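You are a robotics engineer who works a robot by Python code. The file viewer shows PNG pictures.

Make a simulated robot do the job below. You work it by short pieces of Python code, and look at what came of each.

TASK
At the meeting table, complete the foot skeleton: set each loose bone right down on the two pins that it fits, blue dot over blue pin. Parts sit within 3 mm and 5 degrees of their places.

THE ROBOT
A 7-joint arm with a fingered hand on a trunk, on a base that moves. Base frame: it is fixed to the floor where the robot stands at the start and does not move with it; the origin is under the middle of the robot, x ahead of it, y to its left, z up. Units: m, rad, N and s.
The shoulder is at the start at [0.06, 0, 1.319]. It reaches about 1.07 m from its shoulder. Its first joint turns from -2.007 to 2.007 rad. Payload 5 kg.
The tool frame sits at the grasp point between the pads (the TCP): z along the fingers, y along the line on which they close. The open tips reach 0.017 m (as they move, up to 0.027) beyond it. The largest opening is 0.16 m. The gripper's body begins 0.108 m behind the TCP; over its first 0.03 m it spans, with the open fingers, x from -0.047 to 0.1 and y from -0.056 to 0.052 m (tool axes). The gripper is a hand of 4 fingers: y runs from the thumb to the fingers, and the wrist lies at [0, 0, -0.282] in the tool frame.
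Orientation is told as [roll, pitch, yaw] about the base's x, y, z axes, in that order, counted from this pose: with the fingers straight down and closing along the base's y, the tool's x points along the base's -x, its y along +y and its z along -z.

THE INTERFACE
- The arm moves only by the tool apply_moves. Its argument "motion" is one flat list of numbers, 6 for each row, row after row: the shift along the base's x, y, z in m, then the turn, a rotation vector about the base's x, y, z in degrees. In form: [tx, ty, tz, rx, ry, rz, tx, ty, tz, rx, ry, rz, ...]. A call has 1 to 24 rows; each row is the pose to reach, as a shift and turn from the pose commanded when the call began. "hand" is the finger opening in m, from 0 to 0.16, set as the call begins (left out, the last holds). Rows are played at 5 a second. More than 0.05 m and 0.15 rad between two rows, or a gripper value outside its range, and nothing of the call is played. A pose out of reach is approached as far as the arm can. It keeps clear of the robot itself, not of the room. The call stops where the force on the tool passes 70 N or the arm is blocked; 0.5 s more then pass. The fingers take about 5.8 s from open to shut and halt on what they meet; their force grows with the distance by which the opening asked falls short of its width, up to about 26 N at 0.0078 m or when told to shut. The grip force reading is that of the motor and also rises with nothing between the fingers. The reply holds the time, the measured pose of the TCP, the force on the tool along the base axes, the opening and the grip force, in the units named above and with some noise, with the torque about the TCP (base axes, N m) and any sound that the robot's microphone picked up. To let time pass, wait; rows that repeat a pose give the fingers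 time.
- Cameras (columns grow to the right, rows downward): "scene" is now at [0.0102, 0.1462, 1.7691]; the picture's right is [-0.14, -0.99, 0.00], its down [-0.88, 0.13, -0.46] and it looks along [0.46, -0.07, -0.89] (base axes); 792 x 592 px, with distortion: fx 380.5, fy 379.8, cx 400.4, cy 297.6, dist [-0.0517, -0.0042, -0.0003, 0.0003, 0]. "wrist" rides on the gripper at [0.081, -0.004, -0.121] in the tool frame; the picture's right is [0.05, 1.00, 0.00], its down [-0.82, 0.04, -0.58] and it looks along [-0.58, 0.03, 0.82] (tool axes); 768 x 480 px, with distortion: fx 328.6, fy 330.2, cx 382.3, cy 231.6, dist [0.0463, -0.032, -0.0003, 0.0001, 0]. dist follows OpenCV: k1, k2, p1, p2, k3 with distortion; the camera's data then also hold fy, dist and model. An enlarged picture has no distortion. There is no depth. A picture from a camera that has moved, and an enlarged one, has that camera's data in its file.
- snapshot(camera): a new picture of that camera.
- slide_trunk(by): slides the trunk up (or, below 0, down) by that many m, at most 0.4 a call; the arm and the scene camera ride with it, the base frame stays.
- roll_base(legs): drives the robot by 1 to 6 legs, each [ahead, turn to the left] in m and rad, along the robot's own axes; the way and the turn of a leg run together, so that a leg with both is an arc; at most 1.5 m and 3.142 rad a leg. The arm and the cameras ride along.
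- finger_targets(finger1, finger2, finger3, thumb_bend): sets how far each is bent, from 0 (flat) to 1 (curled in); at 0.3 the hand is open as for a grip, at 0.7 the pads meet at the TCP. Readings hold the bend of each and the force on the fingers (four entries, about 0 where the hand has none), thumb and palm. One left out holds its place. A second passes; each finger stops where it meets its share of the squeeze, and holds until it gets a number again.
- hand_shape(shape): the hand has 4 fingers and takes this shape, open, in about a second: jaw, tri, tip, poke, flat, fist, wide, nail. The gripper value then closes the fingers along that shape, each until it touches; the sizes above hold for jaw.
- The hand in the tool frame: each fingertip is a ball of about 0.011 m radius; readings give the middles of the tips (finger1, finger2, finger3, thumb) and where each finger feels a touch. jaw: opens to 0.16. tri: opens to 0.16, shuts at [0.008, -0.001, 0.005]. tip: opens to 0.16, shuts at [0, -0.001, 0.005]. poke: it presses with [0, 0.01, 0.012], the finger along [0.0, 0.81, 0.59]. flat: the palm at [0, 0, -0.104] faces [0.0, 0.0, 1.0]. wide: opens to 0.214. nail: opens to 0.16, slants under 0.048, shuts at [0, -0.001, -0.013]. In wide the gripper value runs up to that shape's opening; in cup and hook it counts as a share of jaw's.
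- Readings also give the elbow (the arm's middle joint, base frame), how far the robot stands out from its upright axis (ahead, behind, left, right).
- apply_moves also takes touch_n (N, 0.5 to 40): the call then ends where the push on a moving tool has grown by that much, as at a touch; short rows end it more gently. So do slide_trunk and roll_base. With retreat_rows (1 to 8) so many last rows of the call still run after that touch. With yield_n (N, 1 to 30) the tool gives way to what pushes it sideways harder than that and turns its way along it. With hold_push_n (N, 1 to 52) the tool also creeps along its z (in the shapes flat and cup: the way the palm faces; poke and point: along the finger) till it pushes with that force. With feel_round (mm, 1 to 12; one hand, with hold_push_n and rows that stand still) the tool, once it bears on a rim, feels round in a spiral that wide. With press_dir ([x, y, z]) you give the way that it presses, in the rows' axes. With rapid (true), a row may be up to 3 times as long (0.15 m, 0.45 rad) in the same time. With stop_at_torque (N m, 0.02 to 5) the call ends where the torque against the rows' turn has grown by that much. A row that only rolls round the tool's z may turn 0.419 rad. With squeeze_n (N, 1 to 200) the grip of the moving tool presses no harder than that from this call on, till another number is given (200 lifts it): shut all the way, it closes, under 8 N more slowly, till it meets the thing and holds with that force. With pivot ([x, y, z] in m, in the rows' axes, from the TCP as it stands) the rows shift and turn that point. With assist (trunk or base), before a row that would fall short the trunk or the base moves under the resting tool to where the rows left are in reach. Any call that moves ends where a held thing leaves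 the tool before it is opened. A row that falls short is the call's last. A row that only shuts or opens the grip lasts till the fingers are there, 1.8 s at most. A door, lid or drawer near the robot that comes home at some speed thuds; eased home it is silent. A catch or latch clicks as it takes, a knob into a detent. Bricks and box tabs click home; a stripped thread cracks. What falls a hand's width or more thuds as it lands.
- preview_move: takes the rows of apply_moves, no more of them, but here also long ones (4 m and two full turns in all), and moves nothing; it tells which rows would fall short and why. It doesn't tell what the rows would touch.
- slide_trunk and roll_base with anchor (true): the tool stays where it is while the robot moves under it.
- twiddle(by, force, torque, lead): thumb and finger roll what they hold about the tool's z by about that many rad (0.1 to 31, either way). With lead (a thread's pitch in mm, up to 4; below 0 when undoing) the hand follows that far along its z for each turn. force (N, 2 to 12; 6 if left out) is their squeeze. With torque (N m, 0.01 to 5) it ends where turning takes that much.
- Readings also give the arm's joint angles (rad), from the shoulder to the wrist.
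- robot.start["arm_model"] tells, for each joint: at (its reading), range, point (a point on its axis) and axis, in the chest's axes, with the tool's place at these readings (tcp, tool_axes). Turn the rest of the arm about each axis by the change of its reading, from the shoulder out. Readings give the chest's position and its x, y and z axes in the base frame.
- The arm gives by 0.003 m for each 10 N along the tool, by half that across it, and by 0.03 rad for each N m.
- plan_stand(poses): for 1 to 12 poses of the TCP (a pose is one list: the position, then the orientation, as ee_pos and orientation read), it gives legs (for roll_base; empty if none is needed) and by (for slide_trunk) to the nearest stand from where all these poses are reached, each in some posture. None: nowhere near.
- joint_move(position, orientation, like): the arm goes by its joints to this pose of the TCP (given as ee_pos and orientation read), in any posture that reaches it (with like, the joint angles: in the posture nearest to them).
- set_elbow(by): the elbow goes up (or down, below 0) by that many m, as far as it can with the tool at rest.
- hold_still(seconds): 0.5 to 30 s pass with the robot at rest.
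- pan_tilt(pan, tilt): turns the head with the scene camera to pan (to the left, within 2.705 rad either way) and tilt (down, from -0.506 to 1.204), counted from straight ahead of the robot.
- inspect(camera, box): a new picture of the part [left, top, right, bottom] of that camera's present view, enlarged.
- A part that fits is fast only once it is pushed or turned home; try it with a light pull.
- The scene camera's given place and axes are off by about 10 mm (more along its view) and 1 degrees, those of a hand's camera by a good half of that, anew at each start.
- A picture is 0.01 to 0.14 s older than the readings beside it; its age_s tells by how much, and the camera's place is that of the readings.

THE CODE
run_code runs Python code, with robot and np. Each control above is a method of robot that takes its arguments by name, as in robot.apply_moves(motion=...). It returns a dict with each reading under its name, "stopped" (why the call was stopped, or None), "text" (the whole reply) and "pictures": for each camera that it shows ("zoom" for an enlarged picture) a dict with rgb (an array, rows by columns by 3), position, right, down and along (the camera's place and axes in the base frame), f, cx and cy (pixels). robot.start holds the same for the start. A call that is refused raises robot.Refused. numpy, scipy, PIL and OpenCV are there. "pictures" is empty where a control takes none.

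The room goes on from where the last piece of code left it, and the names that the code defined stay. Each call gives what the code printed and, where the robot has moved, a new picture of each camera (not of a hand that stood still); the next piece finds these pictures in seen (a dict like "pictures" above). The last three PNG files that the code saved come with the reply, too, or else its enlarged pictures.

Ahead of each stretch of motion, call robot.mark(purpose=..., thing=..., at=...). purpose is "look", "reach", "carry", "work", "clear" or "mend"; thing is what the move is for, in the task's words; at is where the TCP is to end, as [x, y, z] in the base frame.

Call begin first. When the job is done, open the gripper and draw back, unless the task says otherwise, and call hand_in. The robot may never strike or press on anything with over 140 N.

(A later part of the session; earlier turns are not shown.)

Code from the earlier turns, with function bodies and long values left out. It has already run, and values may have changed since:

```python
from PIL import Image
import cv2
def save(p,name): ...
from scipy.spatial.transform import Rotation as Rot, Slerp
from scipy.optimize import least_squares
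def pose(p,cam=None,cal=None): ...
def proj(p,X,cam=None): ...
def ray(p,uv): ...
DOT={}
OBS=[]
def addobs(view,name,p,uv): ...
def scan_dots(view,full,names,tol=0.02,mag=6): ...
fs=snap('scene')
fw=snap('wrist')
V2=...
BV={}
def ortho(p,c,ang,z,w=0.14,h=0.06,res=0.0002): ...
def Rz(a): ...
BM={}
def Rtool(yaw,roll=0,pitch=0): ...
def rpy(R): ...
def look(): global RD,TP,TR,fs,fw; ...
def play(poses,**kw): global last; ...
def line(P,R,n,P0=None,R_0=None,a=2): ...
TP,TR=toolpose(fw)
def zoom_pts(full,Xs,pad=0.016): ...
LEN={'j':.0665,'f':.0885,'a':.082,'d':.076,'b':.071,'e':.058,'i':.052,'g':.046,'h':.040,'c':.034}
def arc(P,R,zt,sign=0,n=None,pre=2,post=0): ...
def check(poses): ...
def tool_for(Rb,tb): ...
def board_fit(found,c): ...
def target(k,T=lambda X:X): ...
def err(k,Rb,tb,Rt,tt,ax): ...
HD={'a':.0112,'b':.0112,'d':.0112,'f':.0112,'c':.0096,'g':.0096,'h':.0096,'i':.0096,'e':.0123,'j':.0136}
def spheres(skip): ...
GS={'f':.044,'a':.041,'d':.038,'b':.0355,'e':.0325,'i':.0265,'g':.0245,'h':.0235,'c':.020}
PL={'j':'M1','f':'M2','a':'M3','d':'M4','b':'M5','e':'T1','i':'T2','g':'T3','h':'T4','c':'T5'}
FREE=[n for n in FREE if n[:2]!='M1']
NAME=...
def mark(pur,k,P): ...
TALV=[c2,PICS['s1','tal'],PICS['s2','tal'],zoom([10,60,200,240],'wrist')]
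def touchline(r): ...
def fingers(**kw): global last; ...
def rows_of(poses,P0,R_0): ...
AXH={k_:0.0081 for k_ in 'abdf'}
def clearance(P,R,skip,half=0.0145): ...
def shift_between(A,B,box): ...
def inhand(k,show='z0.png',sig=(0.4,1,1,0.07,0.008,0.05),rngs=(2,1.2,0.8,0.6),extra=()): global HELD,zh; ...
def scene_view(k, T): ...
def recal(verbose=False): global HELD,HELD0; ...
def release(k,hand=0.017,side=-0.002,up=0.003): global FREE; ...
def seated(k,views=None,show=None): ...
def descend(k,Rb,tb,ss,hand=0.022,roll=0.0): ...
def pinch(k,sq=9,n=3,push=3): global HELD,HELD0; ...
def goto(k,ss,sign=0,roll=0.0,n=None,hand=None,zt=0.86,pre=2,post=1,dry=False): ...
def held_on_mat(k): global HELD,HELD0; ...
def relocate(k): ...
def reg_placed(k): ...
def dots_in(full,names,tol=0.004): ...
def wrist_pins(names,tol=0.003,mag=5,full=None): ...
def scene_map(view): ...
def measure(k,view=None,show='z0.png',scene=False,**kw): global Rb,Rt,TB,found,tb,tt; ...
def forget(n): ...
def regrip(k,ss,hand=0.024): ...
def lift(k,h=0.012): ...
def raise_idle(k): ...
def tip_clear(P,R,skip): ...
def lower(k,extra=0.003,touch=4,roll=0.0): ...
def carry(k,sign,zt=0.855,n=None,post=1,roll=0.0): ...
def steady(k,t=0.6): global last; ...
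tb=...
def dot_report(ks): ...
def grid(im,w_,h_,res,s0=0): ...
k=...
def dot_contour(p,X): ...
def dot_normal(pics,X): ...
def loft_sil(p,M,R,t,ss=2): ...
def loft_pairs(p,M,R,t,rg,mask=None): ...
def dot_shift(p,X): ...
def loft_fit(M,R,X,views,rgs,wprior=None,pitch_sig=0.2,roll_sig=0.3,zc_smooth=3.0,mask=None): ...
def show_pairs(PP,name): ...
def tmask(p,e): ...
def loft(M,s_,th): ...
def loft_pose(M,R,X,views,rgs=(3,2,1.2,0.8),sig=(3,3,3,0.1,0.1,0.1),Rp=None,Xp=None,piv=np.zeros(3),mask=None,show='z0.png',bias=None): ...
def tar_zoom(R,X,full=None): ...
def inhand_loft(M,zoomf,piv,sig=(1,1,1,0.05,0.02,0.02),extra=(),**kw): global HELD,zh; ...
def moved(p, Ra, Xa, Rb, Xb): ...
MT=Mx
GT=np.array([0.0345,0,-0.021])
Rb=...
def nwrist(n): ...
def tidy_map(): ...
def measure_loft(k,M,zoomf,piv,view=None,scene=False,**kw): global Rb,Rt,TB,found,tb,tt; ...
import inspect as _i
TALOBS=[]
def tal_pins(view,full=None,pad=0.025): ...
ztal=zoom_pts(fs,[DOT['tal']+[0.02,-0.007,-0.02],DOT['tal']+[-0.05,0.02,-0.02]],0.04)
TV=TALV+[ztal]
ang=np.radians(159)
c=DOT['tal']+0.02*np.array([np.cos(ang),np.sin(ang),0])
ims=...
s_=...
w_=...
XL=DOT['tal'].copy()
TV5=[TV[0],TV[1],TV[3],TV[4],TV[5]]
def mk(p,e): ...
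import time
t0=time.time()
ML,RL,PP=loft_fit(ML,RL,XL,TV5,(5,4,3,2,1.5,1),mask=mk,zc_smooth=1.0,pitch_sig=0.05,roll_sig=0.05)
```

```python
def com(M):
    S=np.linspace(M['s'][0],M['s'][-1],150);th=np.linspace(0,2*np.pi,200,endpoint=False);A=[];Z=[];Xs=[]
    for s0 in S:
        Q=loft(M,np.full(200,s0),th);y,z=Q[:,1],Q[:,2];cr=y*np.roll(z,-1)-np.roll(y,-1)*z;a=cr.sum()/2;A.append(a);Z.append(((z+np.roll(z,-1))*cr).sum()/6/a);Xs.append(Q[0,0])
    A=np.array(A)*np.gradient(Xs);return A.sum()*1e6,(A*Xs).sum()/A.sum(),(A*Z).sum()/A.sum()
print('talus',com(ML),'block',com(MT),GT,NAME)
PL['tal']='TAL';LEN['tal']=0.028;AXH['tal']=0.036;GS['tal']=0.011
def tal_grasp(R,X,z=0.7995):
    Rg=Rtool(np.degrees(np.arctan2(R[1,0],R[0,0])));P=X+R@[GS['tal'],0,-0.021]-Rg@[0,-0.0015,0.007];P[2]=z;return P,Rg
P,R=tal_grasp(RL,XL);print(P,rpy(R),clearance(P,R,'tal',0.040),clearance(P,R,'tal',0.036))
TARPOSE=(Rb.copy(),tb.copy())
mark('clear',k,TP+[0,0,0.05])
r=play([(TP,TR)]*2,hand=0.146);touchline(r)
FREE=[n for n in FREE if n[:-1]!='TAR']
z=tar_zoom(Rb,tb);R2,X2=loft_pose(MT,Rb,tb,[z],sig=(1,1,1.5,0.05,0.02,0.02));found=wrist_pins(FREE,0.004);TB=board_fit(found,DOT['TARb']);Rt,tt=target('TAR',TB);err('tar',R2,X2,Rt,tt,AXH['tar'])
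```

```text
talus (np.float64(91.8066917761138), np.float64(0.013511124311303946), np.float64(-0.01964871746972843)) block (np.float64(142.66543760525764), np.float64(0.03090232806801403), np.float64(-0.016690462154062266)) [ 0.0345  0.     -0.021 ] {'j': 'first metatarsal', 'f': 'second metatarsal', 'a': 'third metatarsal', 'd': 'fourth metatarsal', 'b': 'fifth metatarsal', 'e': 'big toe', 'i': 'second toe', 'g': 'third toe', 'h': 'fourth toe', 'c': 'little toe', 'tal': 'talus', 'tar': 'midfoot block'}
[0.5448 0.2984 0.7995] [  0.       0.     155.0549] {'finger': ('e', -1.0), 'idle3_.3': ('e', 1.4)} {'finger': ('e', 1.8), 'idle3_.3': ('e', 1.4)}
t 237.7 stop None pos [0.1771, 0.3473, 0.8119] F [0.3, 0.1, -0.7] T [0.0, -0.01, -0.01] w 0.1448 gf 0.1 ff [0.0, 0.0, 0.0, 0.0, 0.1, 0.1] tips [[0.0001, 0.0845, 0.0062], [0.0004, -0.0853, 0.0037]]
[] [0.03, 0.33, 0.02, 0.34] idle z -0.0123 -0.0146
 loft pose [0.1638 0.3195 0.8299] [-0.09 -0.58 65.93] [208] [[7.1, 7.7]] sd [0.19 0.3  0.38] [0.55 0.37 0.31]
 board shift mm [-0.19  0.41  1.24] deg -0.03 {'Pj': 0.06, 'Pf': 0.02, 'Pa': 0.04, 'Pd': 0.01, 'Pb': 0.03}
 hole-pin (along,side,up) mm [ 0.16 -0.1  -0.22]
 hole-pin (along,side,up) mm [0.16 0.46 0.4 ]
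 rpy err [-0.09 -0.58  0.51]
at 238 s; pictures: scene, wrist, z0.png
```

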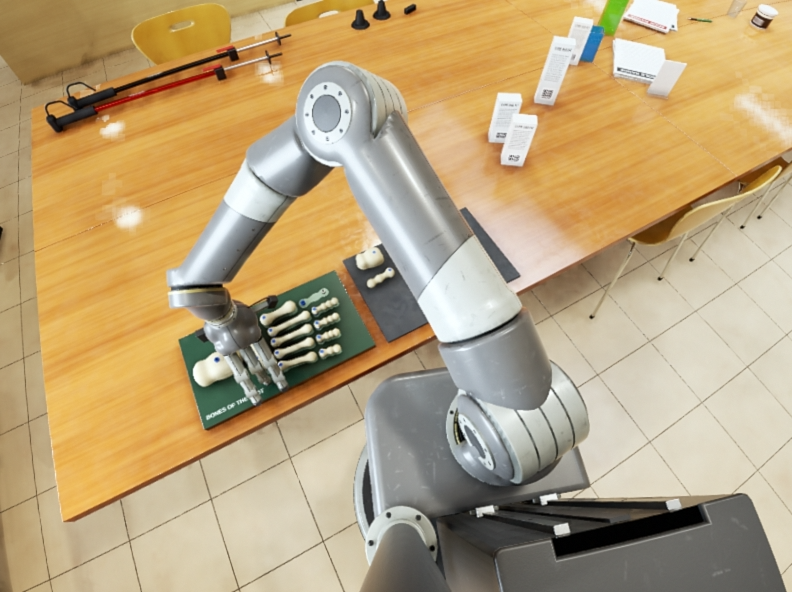

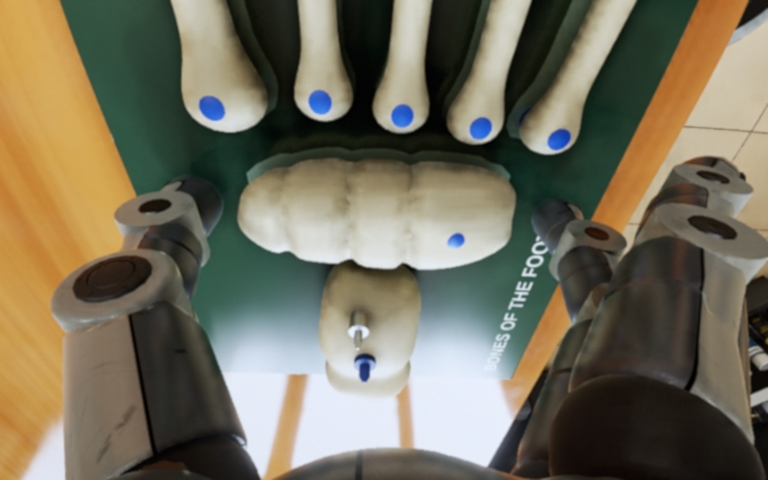

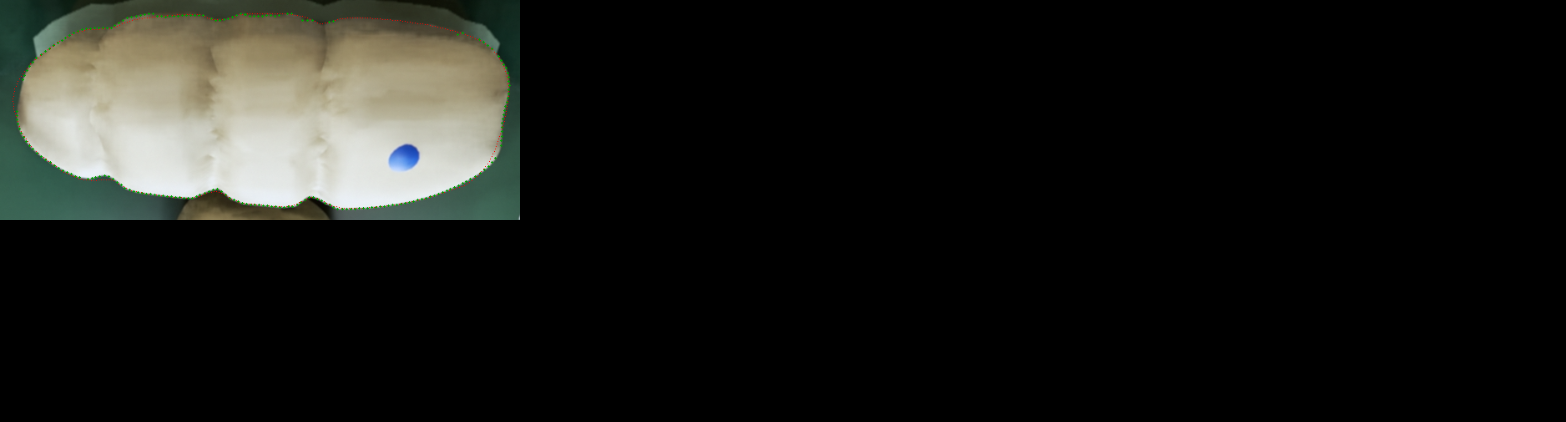

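```python
HD['tar']=0.0;reg_placed('tar')
f=dots_in(fw,['Ptar']);print({n:v[1:] for n,v in f.items()})
PTAR=[('w26',f['Ptar'])] if 'Ptar' in f else []
k='tal';P,R=tal_grasp(RL,XL);poses=arc(P+[0,0,0.042],R,0.875,0,n=14,pre=2,post=1)
print(np.round([p[0] for p in poses],3))
if 'every row is in reach' in check(poses):
    mark('reach',k,P);r=play(poses,hand=0.062,squeeze_n=200);touchline(r)
    def tal_zoom(R,X,full=None): return zoom_pts(full or fw,[X+R@[-0.003,0,-0.018],X+R@[0.033,0,-0.018]],0.04)
    z1=tal_zoom(RL,XL);save(z1,'zt.png')
```

```text
{}
[[0.177 0.349 0.821]
 [0.177 0.349 0.836]
 [0.185 0.348 0.854]
 [0.205 0.345 0.869]
 [0.236 0.341 0.875]
 [0.267 0.337 0.875]
 [0.298 0.332 0.875]
 [0.33  0.328 0.875]
 [0.361 0.324 0.875]
 [0.392 0.319 0.875]
 [0.423 0.315 0.875]
 [0.455 0.311 0.875]
 [0.486 0.307 0.872]
 [0.517 0.302 0.863]
 [0.537 0.3   0.853]
 [0.545 0.298 0.845]
 [0.545 0.298 0.842]]
rows 17 max step 0.033 0.002
every row is in reach
fingertips at the last pose, as now bent (base frame): [[0.521, 0.174, 0.852], [0.51, 0.221, 0.834], [0.466, 0.198, 0.855], [0.582, 0.375, 0.836]]
t 241.5 stop None pos [0.545, 0.2966, 0.8389] F [1.2, 0.6, 1.3] T [-0.01, 0.01, 0.0] w 0.0622 gf 0.1 ff [0.1, 0.0, 0.0, 0.0, 0.0, 0.0] tips [[-0.0002, 0.0408, 0.0058], [0.0001, -0.0442, 0.0032]]
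[] [0.01, 0.55, 0.01, 0.54] idle z -0.0151 -0.015
at 242 s; pictures: scene, wrist, zt.png
```

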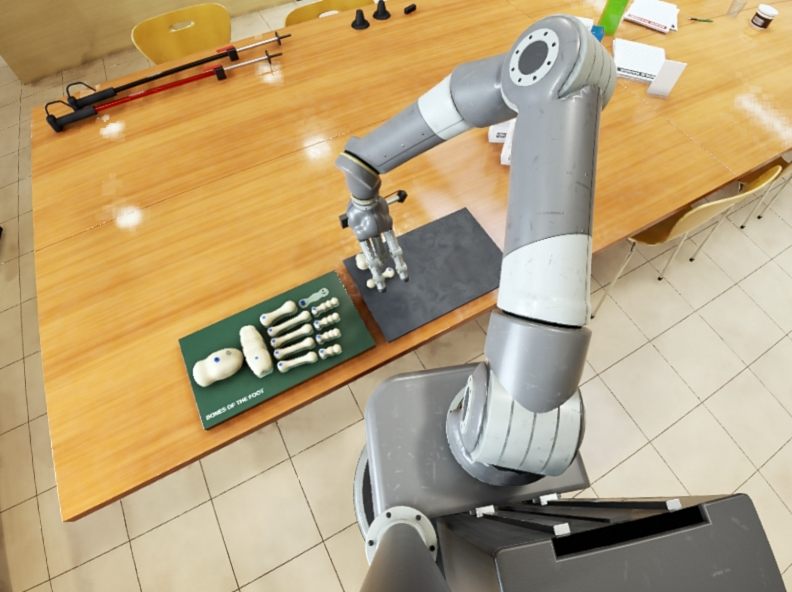

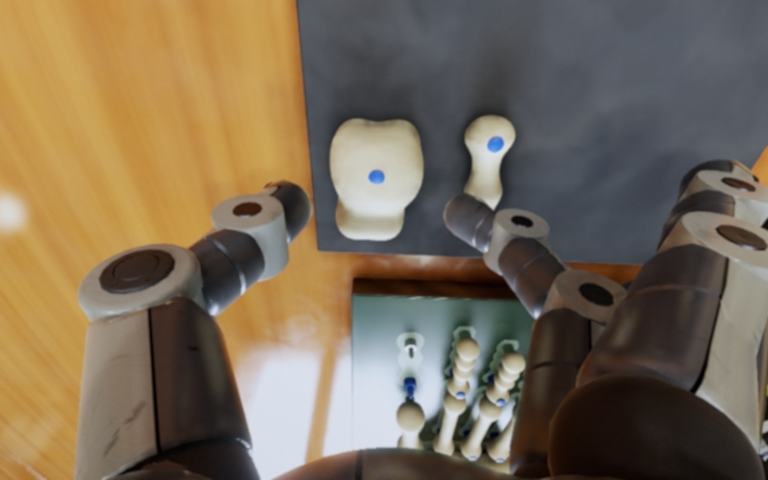

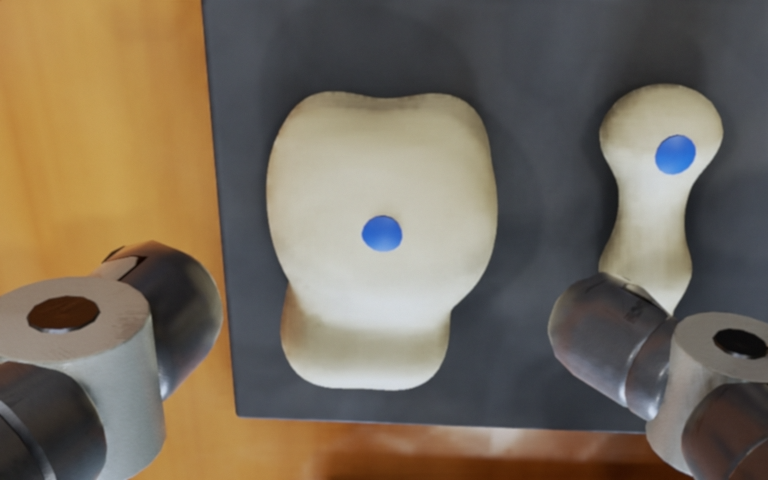

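```python
n0=len(OBS);scan_dots('w27',fw,['tal','e'],tol=0.006)
ze=zoom_pts(fw,[BM['e']['t'],BM['e']['t']+BM['e']['R'][:,0]*LEN['e']],0.02)
scene_map('s23');zs=tal_pins('s23',fs,0.045);save(zs,'zs.png')
print(sorted({o['view'] for o in OBS}), list(V2) )
```

```text
w27 tal (array([384.6094, 243.2621]), array([7.8, 8.3])) True
w27 e (array([384.4618, 244.9984]), array([8.3, 8.5])) True
s23 ['T1b', 'T1s', 'Pj', 'Pf', 'Pa', 'Pd', 'Pb', 'Pc', 'Ph', 'Pg', 'Pi']
TALb (array([336.6206, 337.9706]), 0.9818963408470154, array([1.2535, 0.7572]))
TALs (array([478.5965, 250.5428]), 0.7633682489395142, array([1.773 , 0.6075]))
['s0', 's1', 's13', 's15', 's17', 's19', 's2', 's21', 's22', 's23', 'w0', 'w1', 'w10', 'w11', 'w12', 'w13', 'w14', 'w15', 'w16', 'w17', 'w18', 'w19', 'w2', 'w21', 'w22', 'w23', 'w24', 'w25', 'w26', 'w27', 'w3', 'w4', 'w5', 'w6', 'w7', 'w8', 'w9'] ['board', 'd3', 'd4', 'd2']
at 242 s; pictures: zs.png
```

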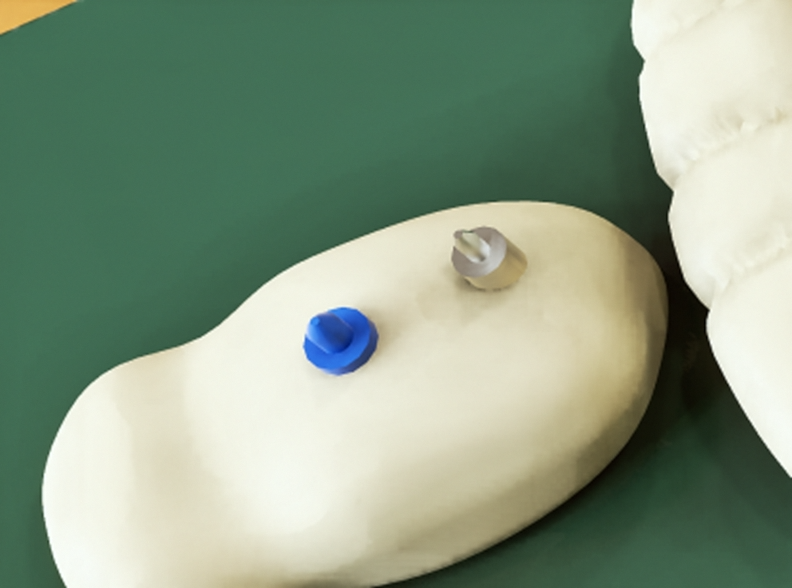

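```python
TALOBS.append(('s23','TALs',zs,np.array([478.6,250.8])))
for v,n,z,uv in TALOBS: addobs(v,n,z,uv)
recal();tidy_map()
d=DOT['TALs']-DOT['TALb'];print(DOT['TALb'],DOT['TALs'],np.linalg.norm(d[:2]),np.degrees(np.arctan2(d[1],d[0])),DOT['tal'])
for o_ in OBS:
    if o_['name'][:3]=='TAL':
        pass
for v,n,z,uv in TALOBS:
    o,dd=ray(z,uv);print(v,n,np.round(np.cross(DOT[n]-o,dd)*1000,2))
_loft0=loft
def loft(M,s_,th):
    Q=_loft0(M,s_,th)
    if 'yc' in M: Q[...,1]+=np.interp(s_,M['s'],M['yc'])
    return Q
def loft_fit2(M,R,X,views,rgs,pitch_sig=0.01,roll_sig=0.01,mask=None,yaw=None,ycs=1.0):
    sh=[dot_shift(p,X) for p in views];n=len(M['s']);e0=Rot.from_matrix(R).as_euler('xyz')
    if yaw is not None: e0[2]=np.radians(yaw)
    def unpack(x):
        ds=np.interp(M['s'],[M['s'][0],M['s'][0]+0.012,M['s'][-1]-0.012,M['s'][-1]],[x[5],0,0,x[6]])
        return dict(M,n=x[3:5],ds=ds,w=x[7:7+n],h=x[7+n:7+2*n],zc=x[7+2*n:7+3*n],yc=x[7+3*n:]),Rot.from_euler('xyz',x[:3]).as_matrix()
    x=np.r_[e0,M['n'],M['ds'][[0,-1]],M['w'],M['h'],M['zc'],M.get('yc',np.zeros(n))];dS=np.diff(M['s']);D2=lambda v:np.diff(np.diff(v)/dS)*0.003
    for rg in rgs:
        M1,R1=unpack(x);PP=[loft_pairs(p,M1,R1,X+s_,rg,mask) for p,s_ in zip(views,sh)];x0=x.copy()
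        def res(x):
            M1,R1=unpack(x)
            out=[((proj(q['p'],loft(M1,q['s'],q['th'])@R1.T+X+s_)+q['off']-q['e'])*q['n']).sum(1)/q['sc']*1000 for q,s_ in zip(PP,sh)]
            out+=[D2(M1['zc'])*5000,D2(M1['yc'])*5000*ycs,D2(M1['h']/np.maximum(M1['w'],0.003))*8,(x[5:]-x0[5:])*200,(x[3:5]-2.5)*1.0,[x[1]/pitch_sig*0.3,x[0]/roll_sig*0.3],[(np.interp(0,M['s'],M1['zc']+M1['h'])+0.0004)*3000],D2(M1['w'])[2:-2]*300]
            if yaw is not None: out+=[[(x[2]-np.radians(yaw))*100]]*50
            return np.concatenate(out)
        so=least_squares(res,x,loss='soft_l1',f_scale=max(0.15,rg*0.15),x_scale=np.r_[0.02,0.02,0.02,0.2,0.2,np.full(2+4*n,0.001)],max_nfev=8);x=so.x
    M1,R1=unpack(x);i=0;med=[]
    for q in PP: med.append(round(float(np.median(abs(so.fun[i:i+len(q['e'])]))),2));i+=len(q['e'])
    print('rpy',np.degrees(x[:3]),'n',x[3:5],'ends',x[5:7]*1000,'med',med,'cost %.1f'%so.cost,i);return M1,R1,PP
XL=DOT['tal'].copy();TV6=[TV[0],TV[1],TV[3],TV[4],TV[5],z1]
def mk(p,e):
    if p is TV[4]: return e[:,0]<470
    if p is z1: return ~((e[:,1]<120)&(abs(e[:,0]-385)<48))
    return np.ones(len(e),bool)
ML2,RL2,PP=loft_fit2(ML,Rz(np.radians(156)),XL,TV6,(4,3,2,1.5,1,1),mask=mk)
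show_pairs(PP,'a.png');print(np.round(np.c_[ML2['s'],ML2['w'],ML2['h'],ML2['zc'],ML2['yc']]*1000,1))
ang=np.radians(157);c=XL+0.015*np.array([np.cos(ang),np.sin(ang),0])
Image.fromarray(grid(ortho(dict(z1,position=z1['position']-dot_shift(z1,XL)),c,ang,0.797,0.1,0.07,0.0001),0.1,0.07,0.0001,0.015)).save('b.png')
```

```text
scene [-2.   12.59 -8.95  6.39  3.57  1.14] [0.92 0.91 0.73 0.9  0.9  0.63]
wrist [ 0.74  3.29 -6.21  0.81  0.57 -5.35] [0.2  0.35 0.42 0.87 0.78 0.66] rms 0.050 gap res [ 0.8528 -0.1167] cam in tool [ 0.0822 -0.003  -0.1277]
[0.1061 0.3852 0.836 ] [0.1331 0.3772 0.8365] 0.028184268240077793 -16.624084865916615 [0.5545 0.2955 0.8152]
w24 TALb [-0.18 -0.09  0.15]
w24 TALs [-0.16 -0.07  0.12]
w25 TALb [-0.35 -0.55  0.13]
w25 TALs [-0.39 -0.59  0.11]
w26 TALb [ 0.7   1.1  -0.29]
w26 TALs [ 0.71  1.04 -0.24]
s23 TALb [-0.11 -0.16 -0.09]
s23 TALs [-0.1  -0.16 -0.09]
rpy [ -7.4583  -0.0717 155.0208] n [2.5454 2.565 ] ends [ 0.4218 -0.5482] med [0.1, 0.08, 0.09, 0.09, 0.07, 0.1] cost 23.3 1460
[[-21.    9.2   3.9 -23.4   3.5]
 [-20.   14.4   7.5 -23.4   3.4]
 [-18.   19.3  13.4 -23.4   3.1]
 [-15.   21.7  17.1 -23.5   2.8]
 [-11.   23.4  20.3 -23.5   2.4]
 [ -6.   24.8  21.  -22.6   2.2]
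 [  0.   25.7  21.1 -21.5   2.3]
 [  6.   25.6  20.9 -20.4   2.6]
 [ 12.   24.8  21.5 -20.8   2.9]
 [ 18.   23.1  19.5 -21.5   3.2]
 [ 22.   21.5  17.8 -22.    3.2]
 [ 25.   20.8  17.2 -21.9   3. ]
 [ 28.   20.7  17.4 -21.7   2.4]
 [ 31.   21.2  18.1 -21.6   1.7]
 [ 34.   21.8  18.8 -21.4   1.1]
 [ 38.   21.9  19.  -21.3   0.9]
 [ 42.   20.6  17.6 -21.2   0.8]
 [ 46.   17.9  12.7 -21.9   1.4]
 [ 49.   11.4  10.9 -22.9   3.5]
 [ 51.    6.8   7.9 -23.6   4.9]
 [ 52.    4.2   5.4 -23.9   5.5]]
at 242 s; pictures: a.png, b.png
```

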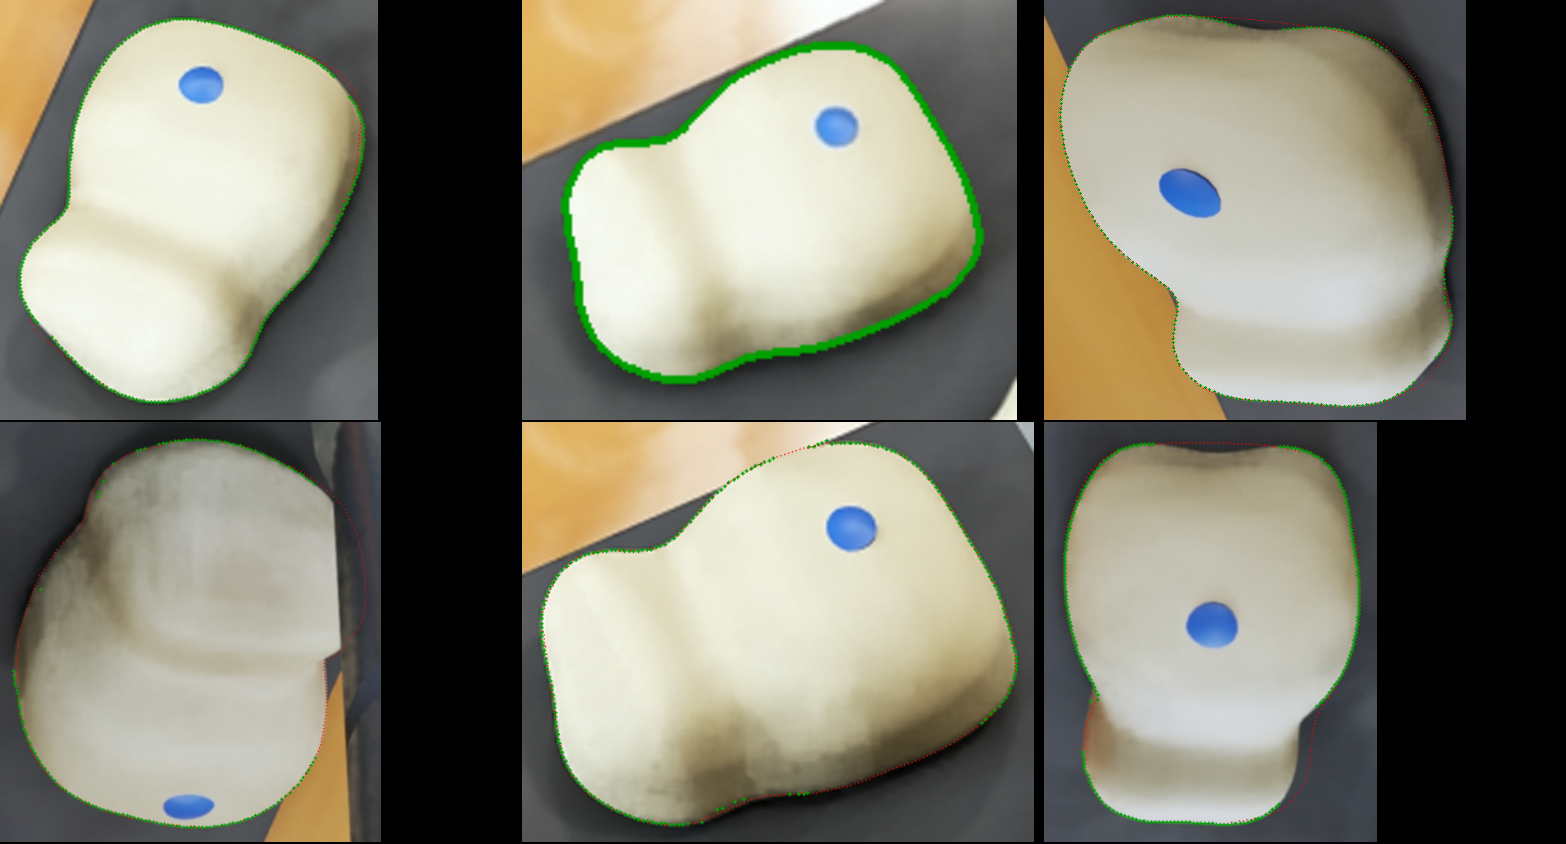

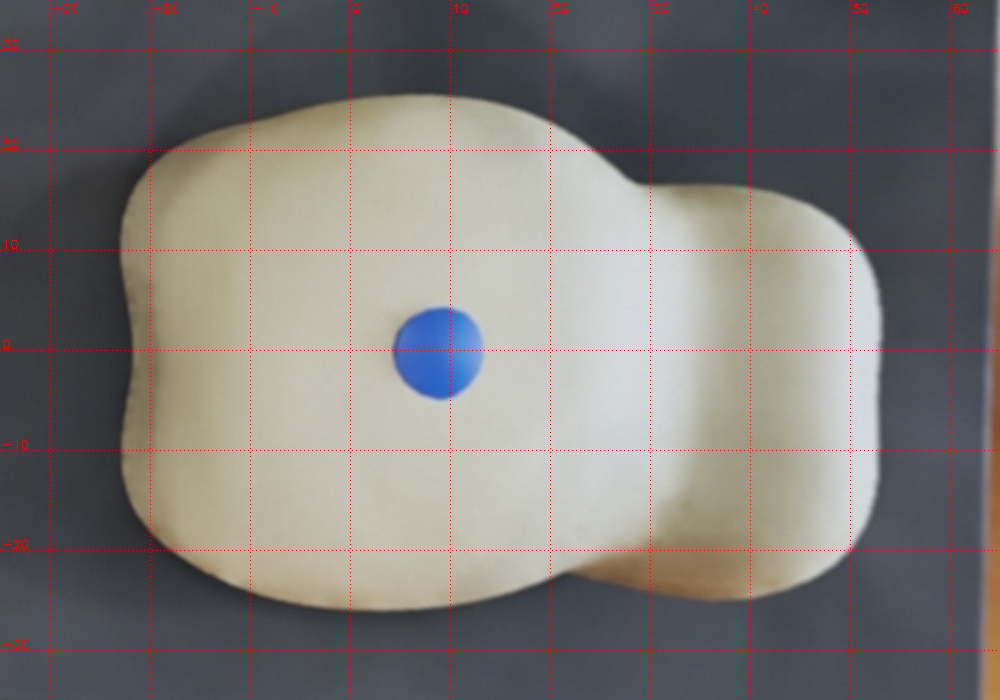

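```python
src=_i.getsource(loft_fit2).replace("[x[1]/pitch_sig*0.3,x[0]/roll_sig*0.3]","np.tile([x[1]/pitch_sig*0.3,x[0]/roll_sig*0.3],60)");exec(src)
M0=dict(ML2,yc=np.interp(ML2['s'],[0.01,0.036],[0,-0.004]),w=ML2['w']-np.interp(ML2['s'],[0.018,0.028],[0,0.001]))
ML2,RL2,PP=loft_fit2(M0,Rz(np.radians(157)),XL,TV6,(3,2,1.5,1,1),mask=mk,yaw=157.0)
show_pairs(PP,'a.png');print(np.round(np.c_[ML2['s'],ML2['w'],ML2['h'],ML2['zc'],ML2['yc']]*1000,1));print(com(ML2))
ML3,RL3,PP=loft_fit2(ML2,RL2,XL,TV6,(1.5,1,1),mask=mk)
print(dot_shift(z1,XL)*1000,TP,rpy(TR))
```

```text
rpy [ -0.027    0.0023 156.992 ] n [2.6753 2.4818] ends [ 0.5892 -0.2994] med [0.12, 0.08, 0.11, 0.28, 0.1, 0.09] cost 32.5 1472
[[-21.    8.7   3.9 -23.2  -0.7]
 [-20.   14.1   7.7 -23.3  -0.6]
 [-18.   19.4  14.3 -23.5  -0.5]
 [-15.   21.8  17.4 -23.8  -0.4]
 [-11.   23.3  20.2 -23.5  -0.6]
 [ -6.   24.6  21.6 -22.5  -0.6]
 [  0.   25.5  20.8 -21.2  -0.3]
 [  6.   25.3  21.  -20.    0. ]
 [ 12.   24.4  21.1 -20.4   0.1]
 [ 18.   22.7  19.6 -21.6   0.1]
 [ 22.   21.2  18.3 -22.3  -0.2]
 [ 25.   20.5  17.9 -22.7  -1. ]
 [ 28.   20.4  18.3 -22.6  -1.9]
 [ 31.   20.8  19.3 -22.5  -2.7]
 [ 34.   21.1  20.1 -22.4  -3.6]
 [ 38.   21.1  20.3 -22.3  -3.7]
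 [ 42.   19.8  18.7 -22.2  -3.6]
 [ 46.   16.7  13.4 -22.3  -2.1]
 [ 49.   10.7  10.8 -23.2  -0.7]
 [ 51.    6.    8.3 -23.8   0.3]
 [ 52.    2.4   4.7 -24.1   0.8]]
(np.float64(90.32477612997528), np.float64(0.013147415769513927), np.float64(-0.020021521077436887))
rpy [ -0.0409   0.0017 155.1893] n [2.6189 2.3271] ends [ 0.4444 -0.2895] med [0.14, 0.08, 0.09, 0.23, 0.08, 0.11] cost 28.7 1469
[-0.2405  0.0628  0.1191] [0.5449 0.2974 0.8385] [ -0.067   -0.1629 155.0648]
at 242 s; pictures: a.png
```

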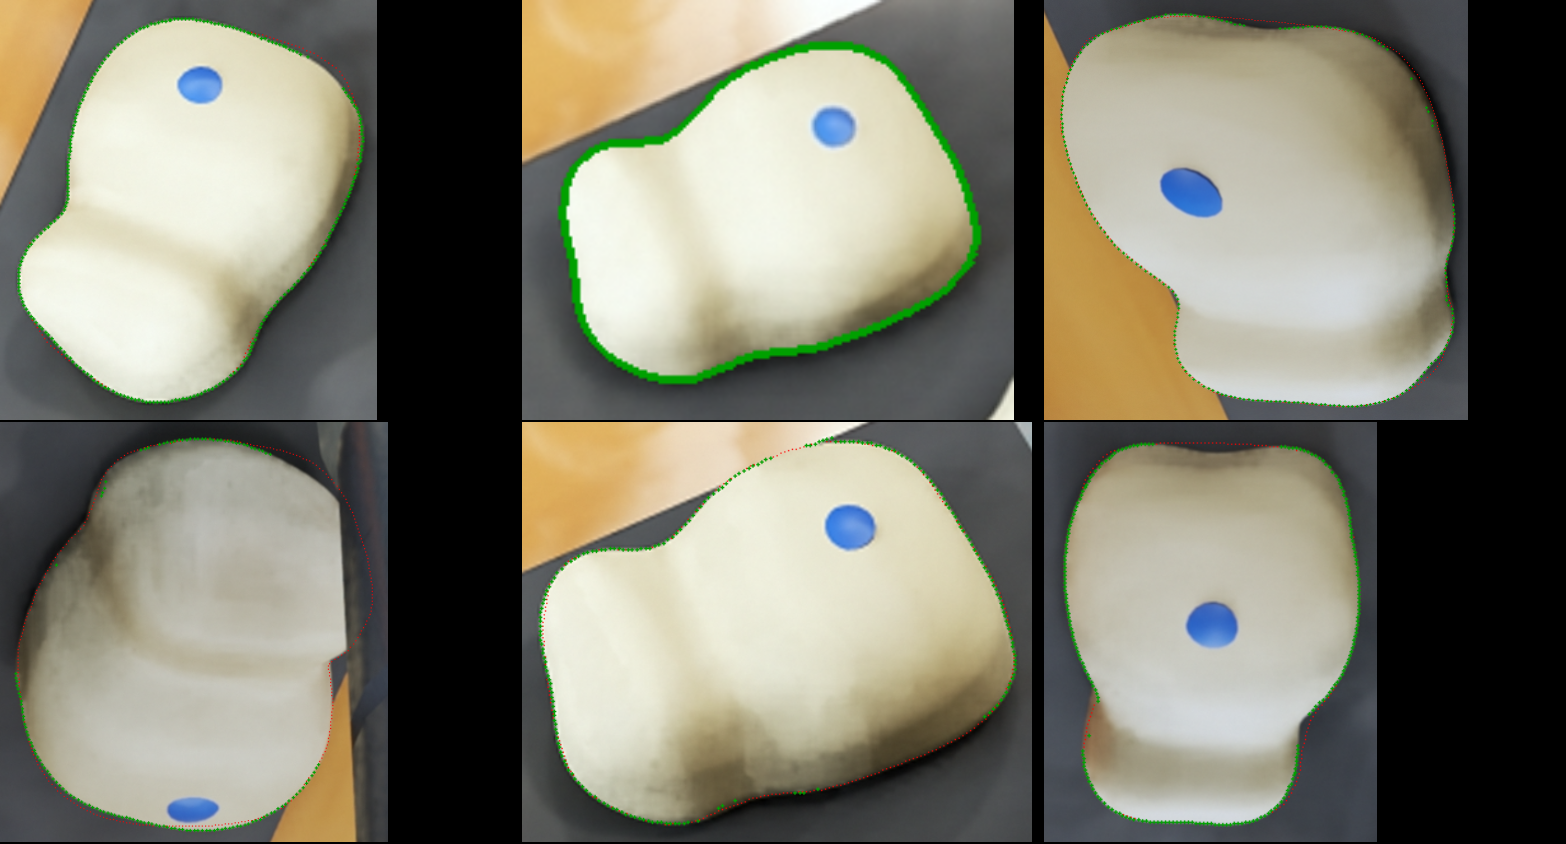

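```python
BV['e'].append(ze)
ML=ML2;RL=Rz(np.radians(157.0))
P,R=tal_grasp(RL,XL-dot_shift(z1,XL)*0,z=0.7992);print(P,rpy(R),clearance(P,R,'tal',0.038))
mark('reach',k,P);r=play(line(P,R,9),hand=0.056,touch_n=3);touchline(r)
z2=tal_zoom(RL,XL);save(z2,'zt.png')
def mk2(p,e):
    Rb_,Xb_=TALPOSE;a,b=proj(p,Xb_+np.array([[-0.021,0.009,-0.026],[-0.021,-0.009,-0.026]])@Rb_.T);c=(a+b)/2
    return np.linalg.norm(e-c,axis=1)>np.linalg.norm(a-b)/2*1.15
TALPOSE=(RL,XL)
R2,X2=loft_pose(ML,RL,XL,[z2],sig=(3,3,1,0.01,0.01,0.05),mask=mk2)
GL=np.array([GS['tal'],0,-0.021]);print('grip pt in tool',(X2+R2@GL-TP)@TR,TP,rpy(TR))
```

```text
[0.5438 0.2984 0.7992] [  0.   0. 157.] {'finger': ('e', 0.1), 'idle1_.3': ('e', 7.8), 'idle3_.3': ('e', 3.0)}
t 244.0 stop None pos [0.5445, 0.3001, 0.7996] F [0.3, 0.7, 0.1] T [0.02, -0.01, 0.02] w 0.0557 gf 0.0 ff [0.0, 0.1, 0.0, 0.0, 0.0, 0.0] tips [[0.0, 0.0382, 0.0063], [-0.0007, -0.0407, 0.0042]]
[] [0.02, 0.56, 0.02, 0.56] idle z -0.0149 -0.0146
 loft pose [0.5544 0.2954 0.8156] [  0.03   0.02 156.44] [241] [[7.8, 8.3]] sd [0.24 0.11 0.34] [0.36 0.31 0.34]
grip pt in tool [ 0.     -0.0011  0.0069] [0.5439 0.2987 0.8016] [  0.0726  -0.1414 156.657 ]
at 244 s; pictures: scene, wrist, zt.png, z0.png
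```

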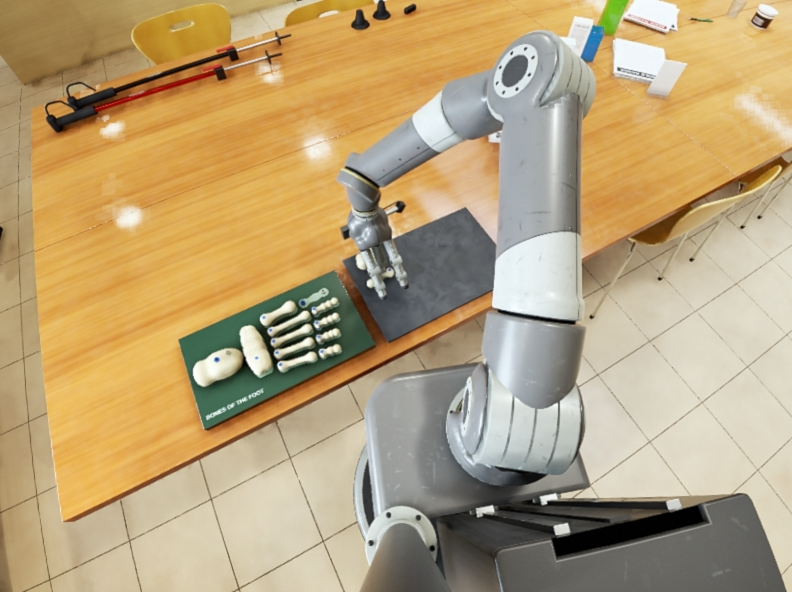

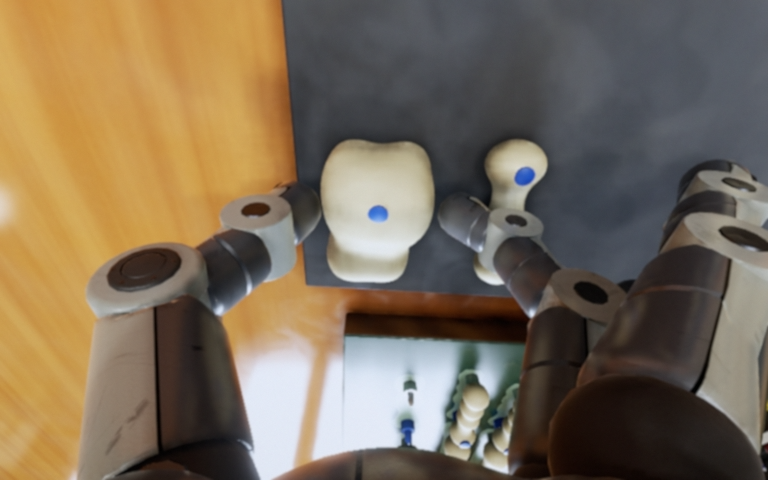

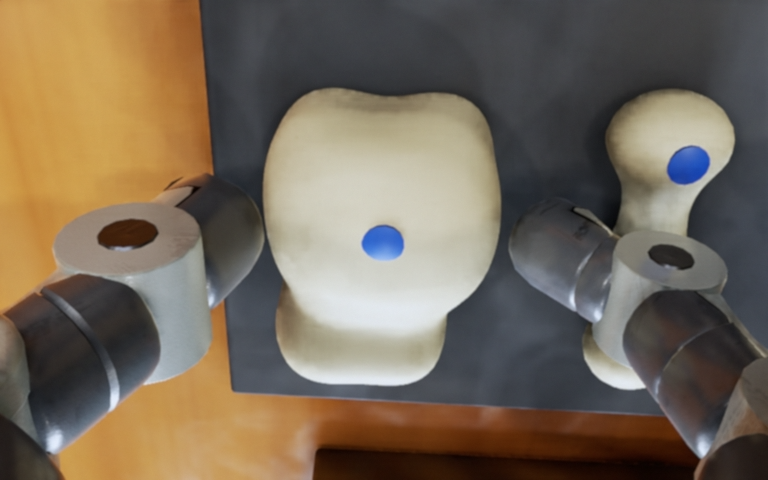

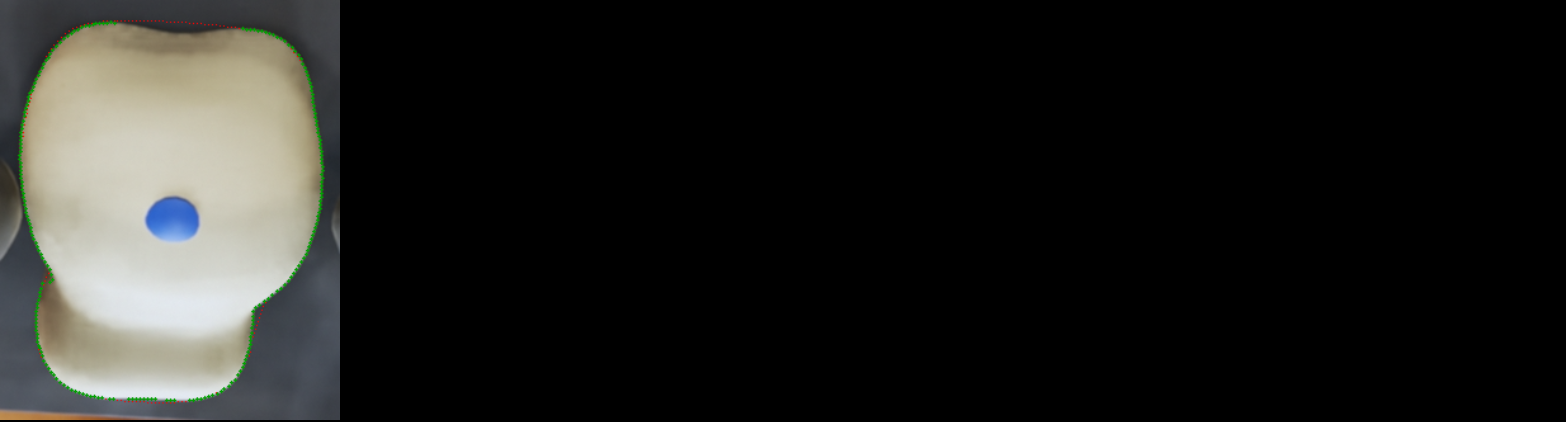

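```python
def mk(p,e):
    if p is TV[4]: return e[:,0]<470
    if p is z1 or p is z2: return mk2(p,e)
    return np.ones(len(e),bool)
ML,RL,PP=loft_fit2(ML,RL,XL,[TV[0],TV[3],TV[5],z1,z2,z2],(1.5,1,1),mask=mk,yaw=156.8)
ang=np.radians(156.8);c=XL+0.015*np.array([np.cos(ang),np.sin(ang),0])
Image.fromarray(grid(ortho(dict(z2,position=z2['position']-dot_shift(z2,XL)),c,ang,0.797,0.1,0.07,0.0001),0.1,0.07,0.0001,0.015)).save('b.png')
R2,X2=loft_pose(ML,RL,XL,[z2],sig=(3,3,1,0.01,0.01,0.05),mask=mk2,show=None)
HELD0=HELD=(TR.T@R2,(X2-TP)@TR)
def tal_inhand(sig=(1.5,1.5,1,0.04,0.04,0.04),**kw):
    global TALPOSE
    TALPOSE=(TR@HELD[0],TP+TR@HELD[1]);return inhand_loft(ML,tal_zoom,GL,sig=sig,mask=mk2,**kw)
r=play([(TP-[0,0,0.001],TR)]+[(TP-[0,0,0.0018],TR)]*5,hand=0.0,squeeze_n=5);touchline(r)
Rb,tb=tal_inhand();print(TP)
```

```text
rpy [  0.0216   0.0247 156.7978] n [2.7365 2.435 ] ends [ 0.6926 -0.1984] med [0.12, 0.1, 0.12, 0.1, 0.09, 0.09] cost 25.6 1441
 loft pose [0.5544 0.2954 0.8155] [ -0.     0.03 156.77] [244] [[7.8, 8.3]] sd [0.21 0.11 0.3 ] [0.34 0.29 0.3 ]
t 245.6 stop None pos [0.5439, 0.2987, 0.7992] F [0.4, 0.6, 0.0] T [0.01, -0.01, -0.04] w 0.0458 gf 4.9 ff [0.0, 4.8, 0.0, 0.0, 5.0, 0.0] tips [[-0.0003, 0.0324, 0.0057], [0.0002, -0.0355, 0.0043]]
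['touch: [-, [0.0015, 0.0247, 0.0062], -, [-0.0006, -0.025, 0.0052]]'] [0.19, 0.59, 0.19, 0.58] idle z 0.0008 -0.0014
 loft pose [0.5537 0.2935 0.8142] [  0.04   0.21 156.96] [250] [[7.9, 8.4]] sd [0.22 0.13 0.31] [0.42 0.34 0.3 ]
 in-hand change mm [-0.4   0.84  1.59] deg [ 0.04  0.06 -0.28] grip pt [ 0.0004 -0.0002  0.0055]
[0.5432 0.2977 0.7986]
at 246 s; pictures: scene, wrist, b.png, z0.png
```

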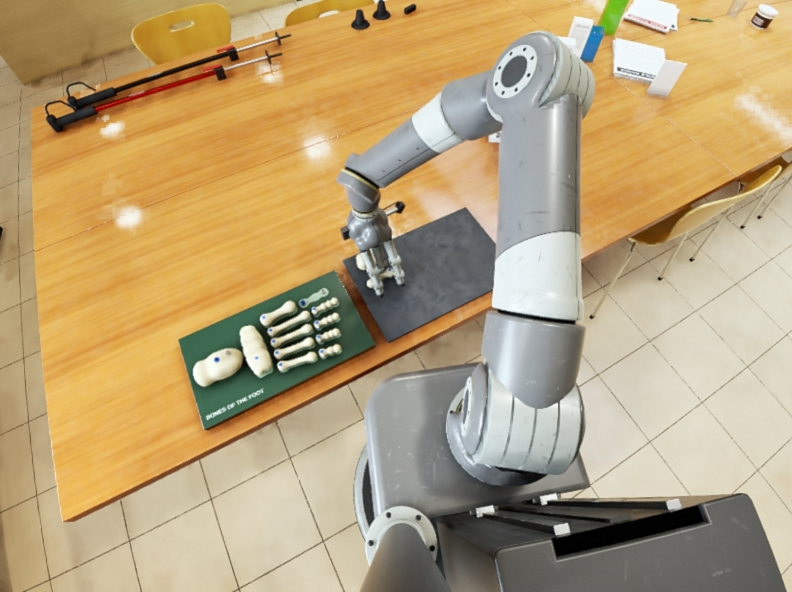

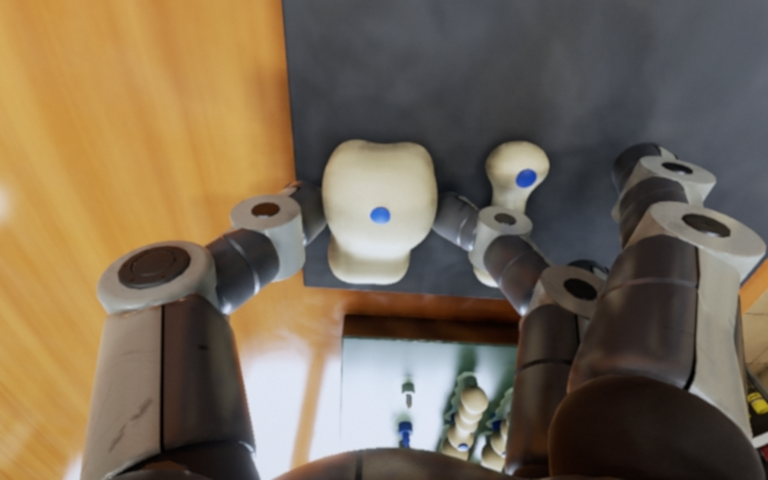

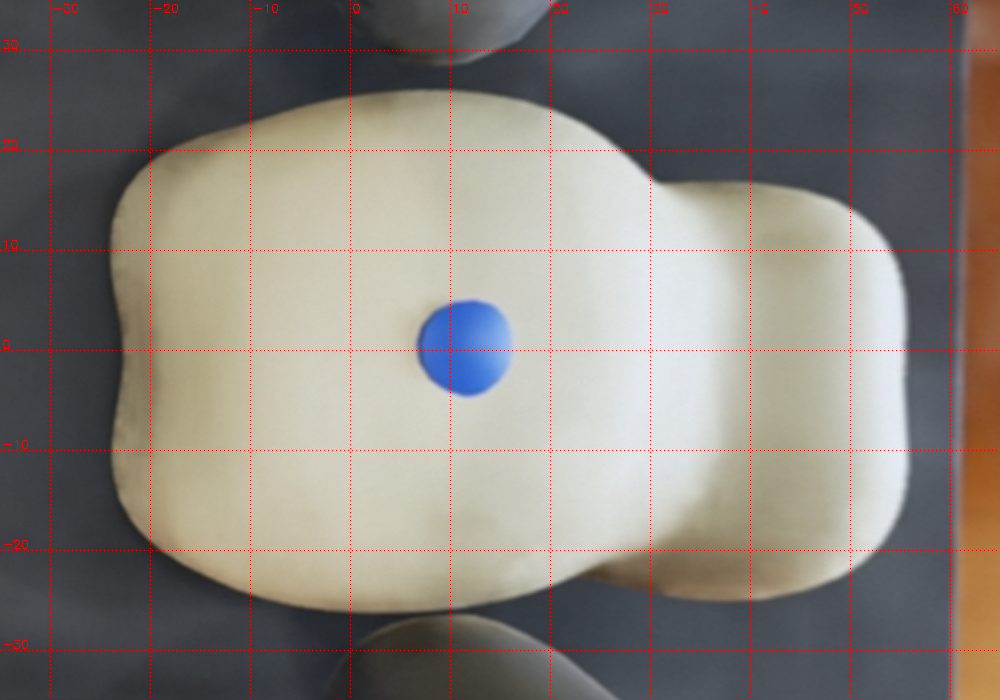

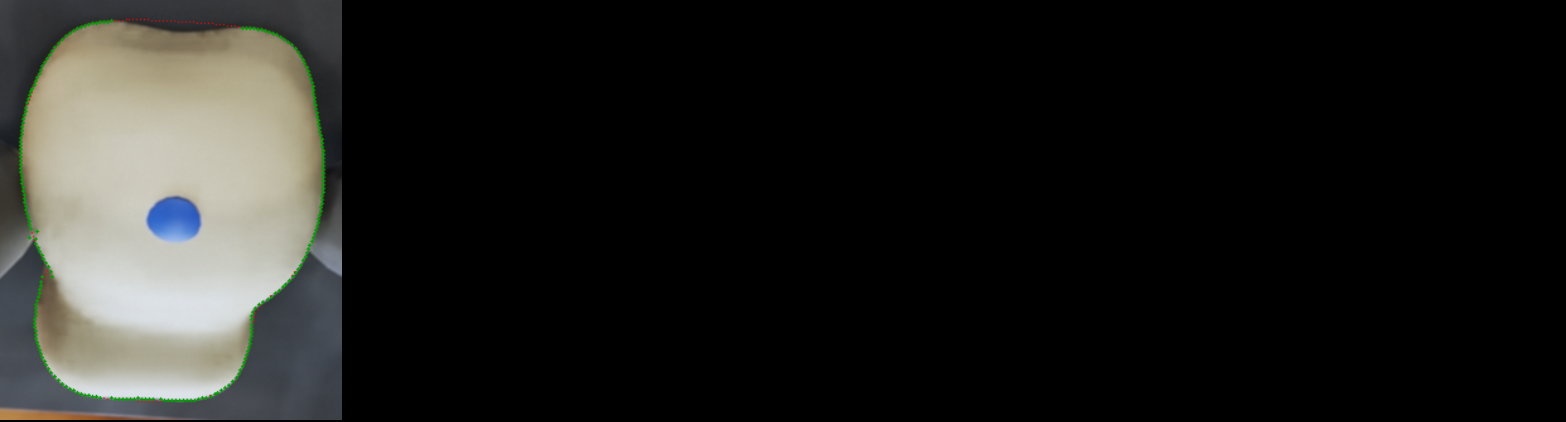

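```python
HELD0=HELD;Rb,tb=tal_inhand(sig=(3,3,3,0.01,0.01,0.04),show=None);HELD0=HELD
Rt,tt=target('TAL');Pend,Rend=tool_for(Rt,tt+[0,0,AXH[k]]);print(Pend,rpy(Rend))
mark('carry',k,Pend)
r=play([(TP+[0,0,0.012*u],TR) for u in (0.2,0.55,1)]);touchline(r)
Rb,tb=tal_inhand()
```

```text
loft pose [0.5538 0.2934 0.8143] [  0.01   0.11 156.99] [232] [[7.7, 8.3]] sd [0.21 0.11 0.31] [0.34 0.3  0.31]
 in-hand change mm [-0.07  0.01  0.17] deg [-0.03 -0.11  0.03] grip pt [ 0.0004 -0.0002  0.0053]
[0.1171 0.3822 0.8565] [  0.066   -0.1278 -16.4883]
t 246.6 stop None pos [0.5441, 0.2995, 0.8111] F [-0.6, -0.7, -1.0] T [-0.05, 0.0, 0.0] w 0.0458 gf 4.7 ff [0.0, 4.7, 0.1, 0.0, 4.7, 0.1] tips [[-0.0003, 0.0324, 0.0057], [0.0002, -0.0355, 0.0043]]
['touch: [-, [0.0004, 0.0249, 0.0053], -, [-0.0002, -0.0249, 0.0047]]'] [0.22, 0.59, 0.22, 0.58] idle z 0.002 0.0018
 loft pose [0.5547 0.2945 0.8244] [  0.17   0.94 156.93] [246] [[7.6, 8.3]] sd [0.21 0.13 0.29] [0.42 0.33 0.31]
 in-hand change mm [-0.   -0.03 -0.29] deg [ 0.12  0.86 -0.05] grip pt [ 0.0004 -0.0003  0.0056]
at 247 s; pictures: scene, wrist, z0.png
```

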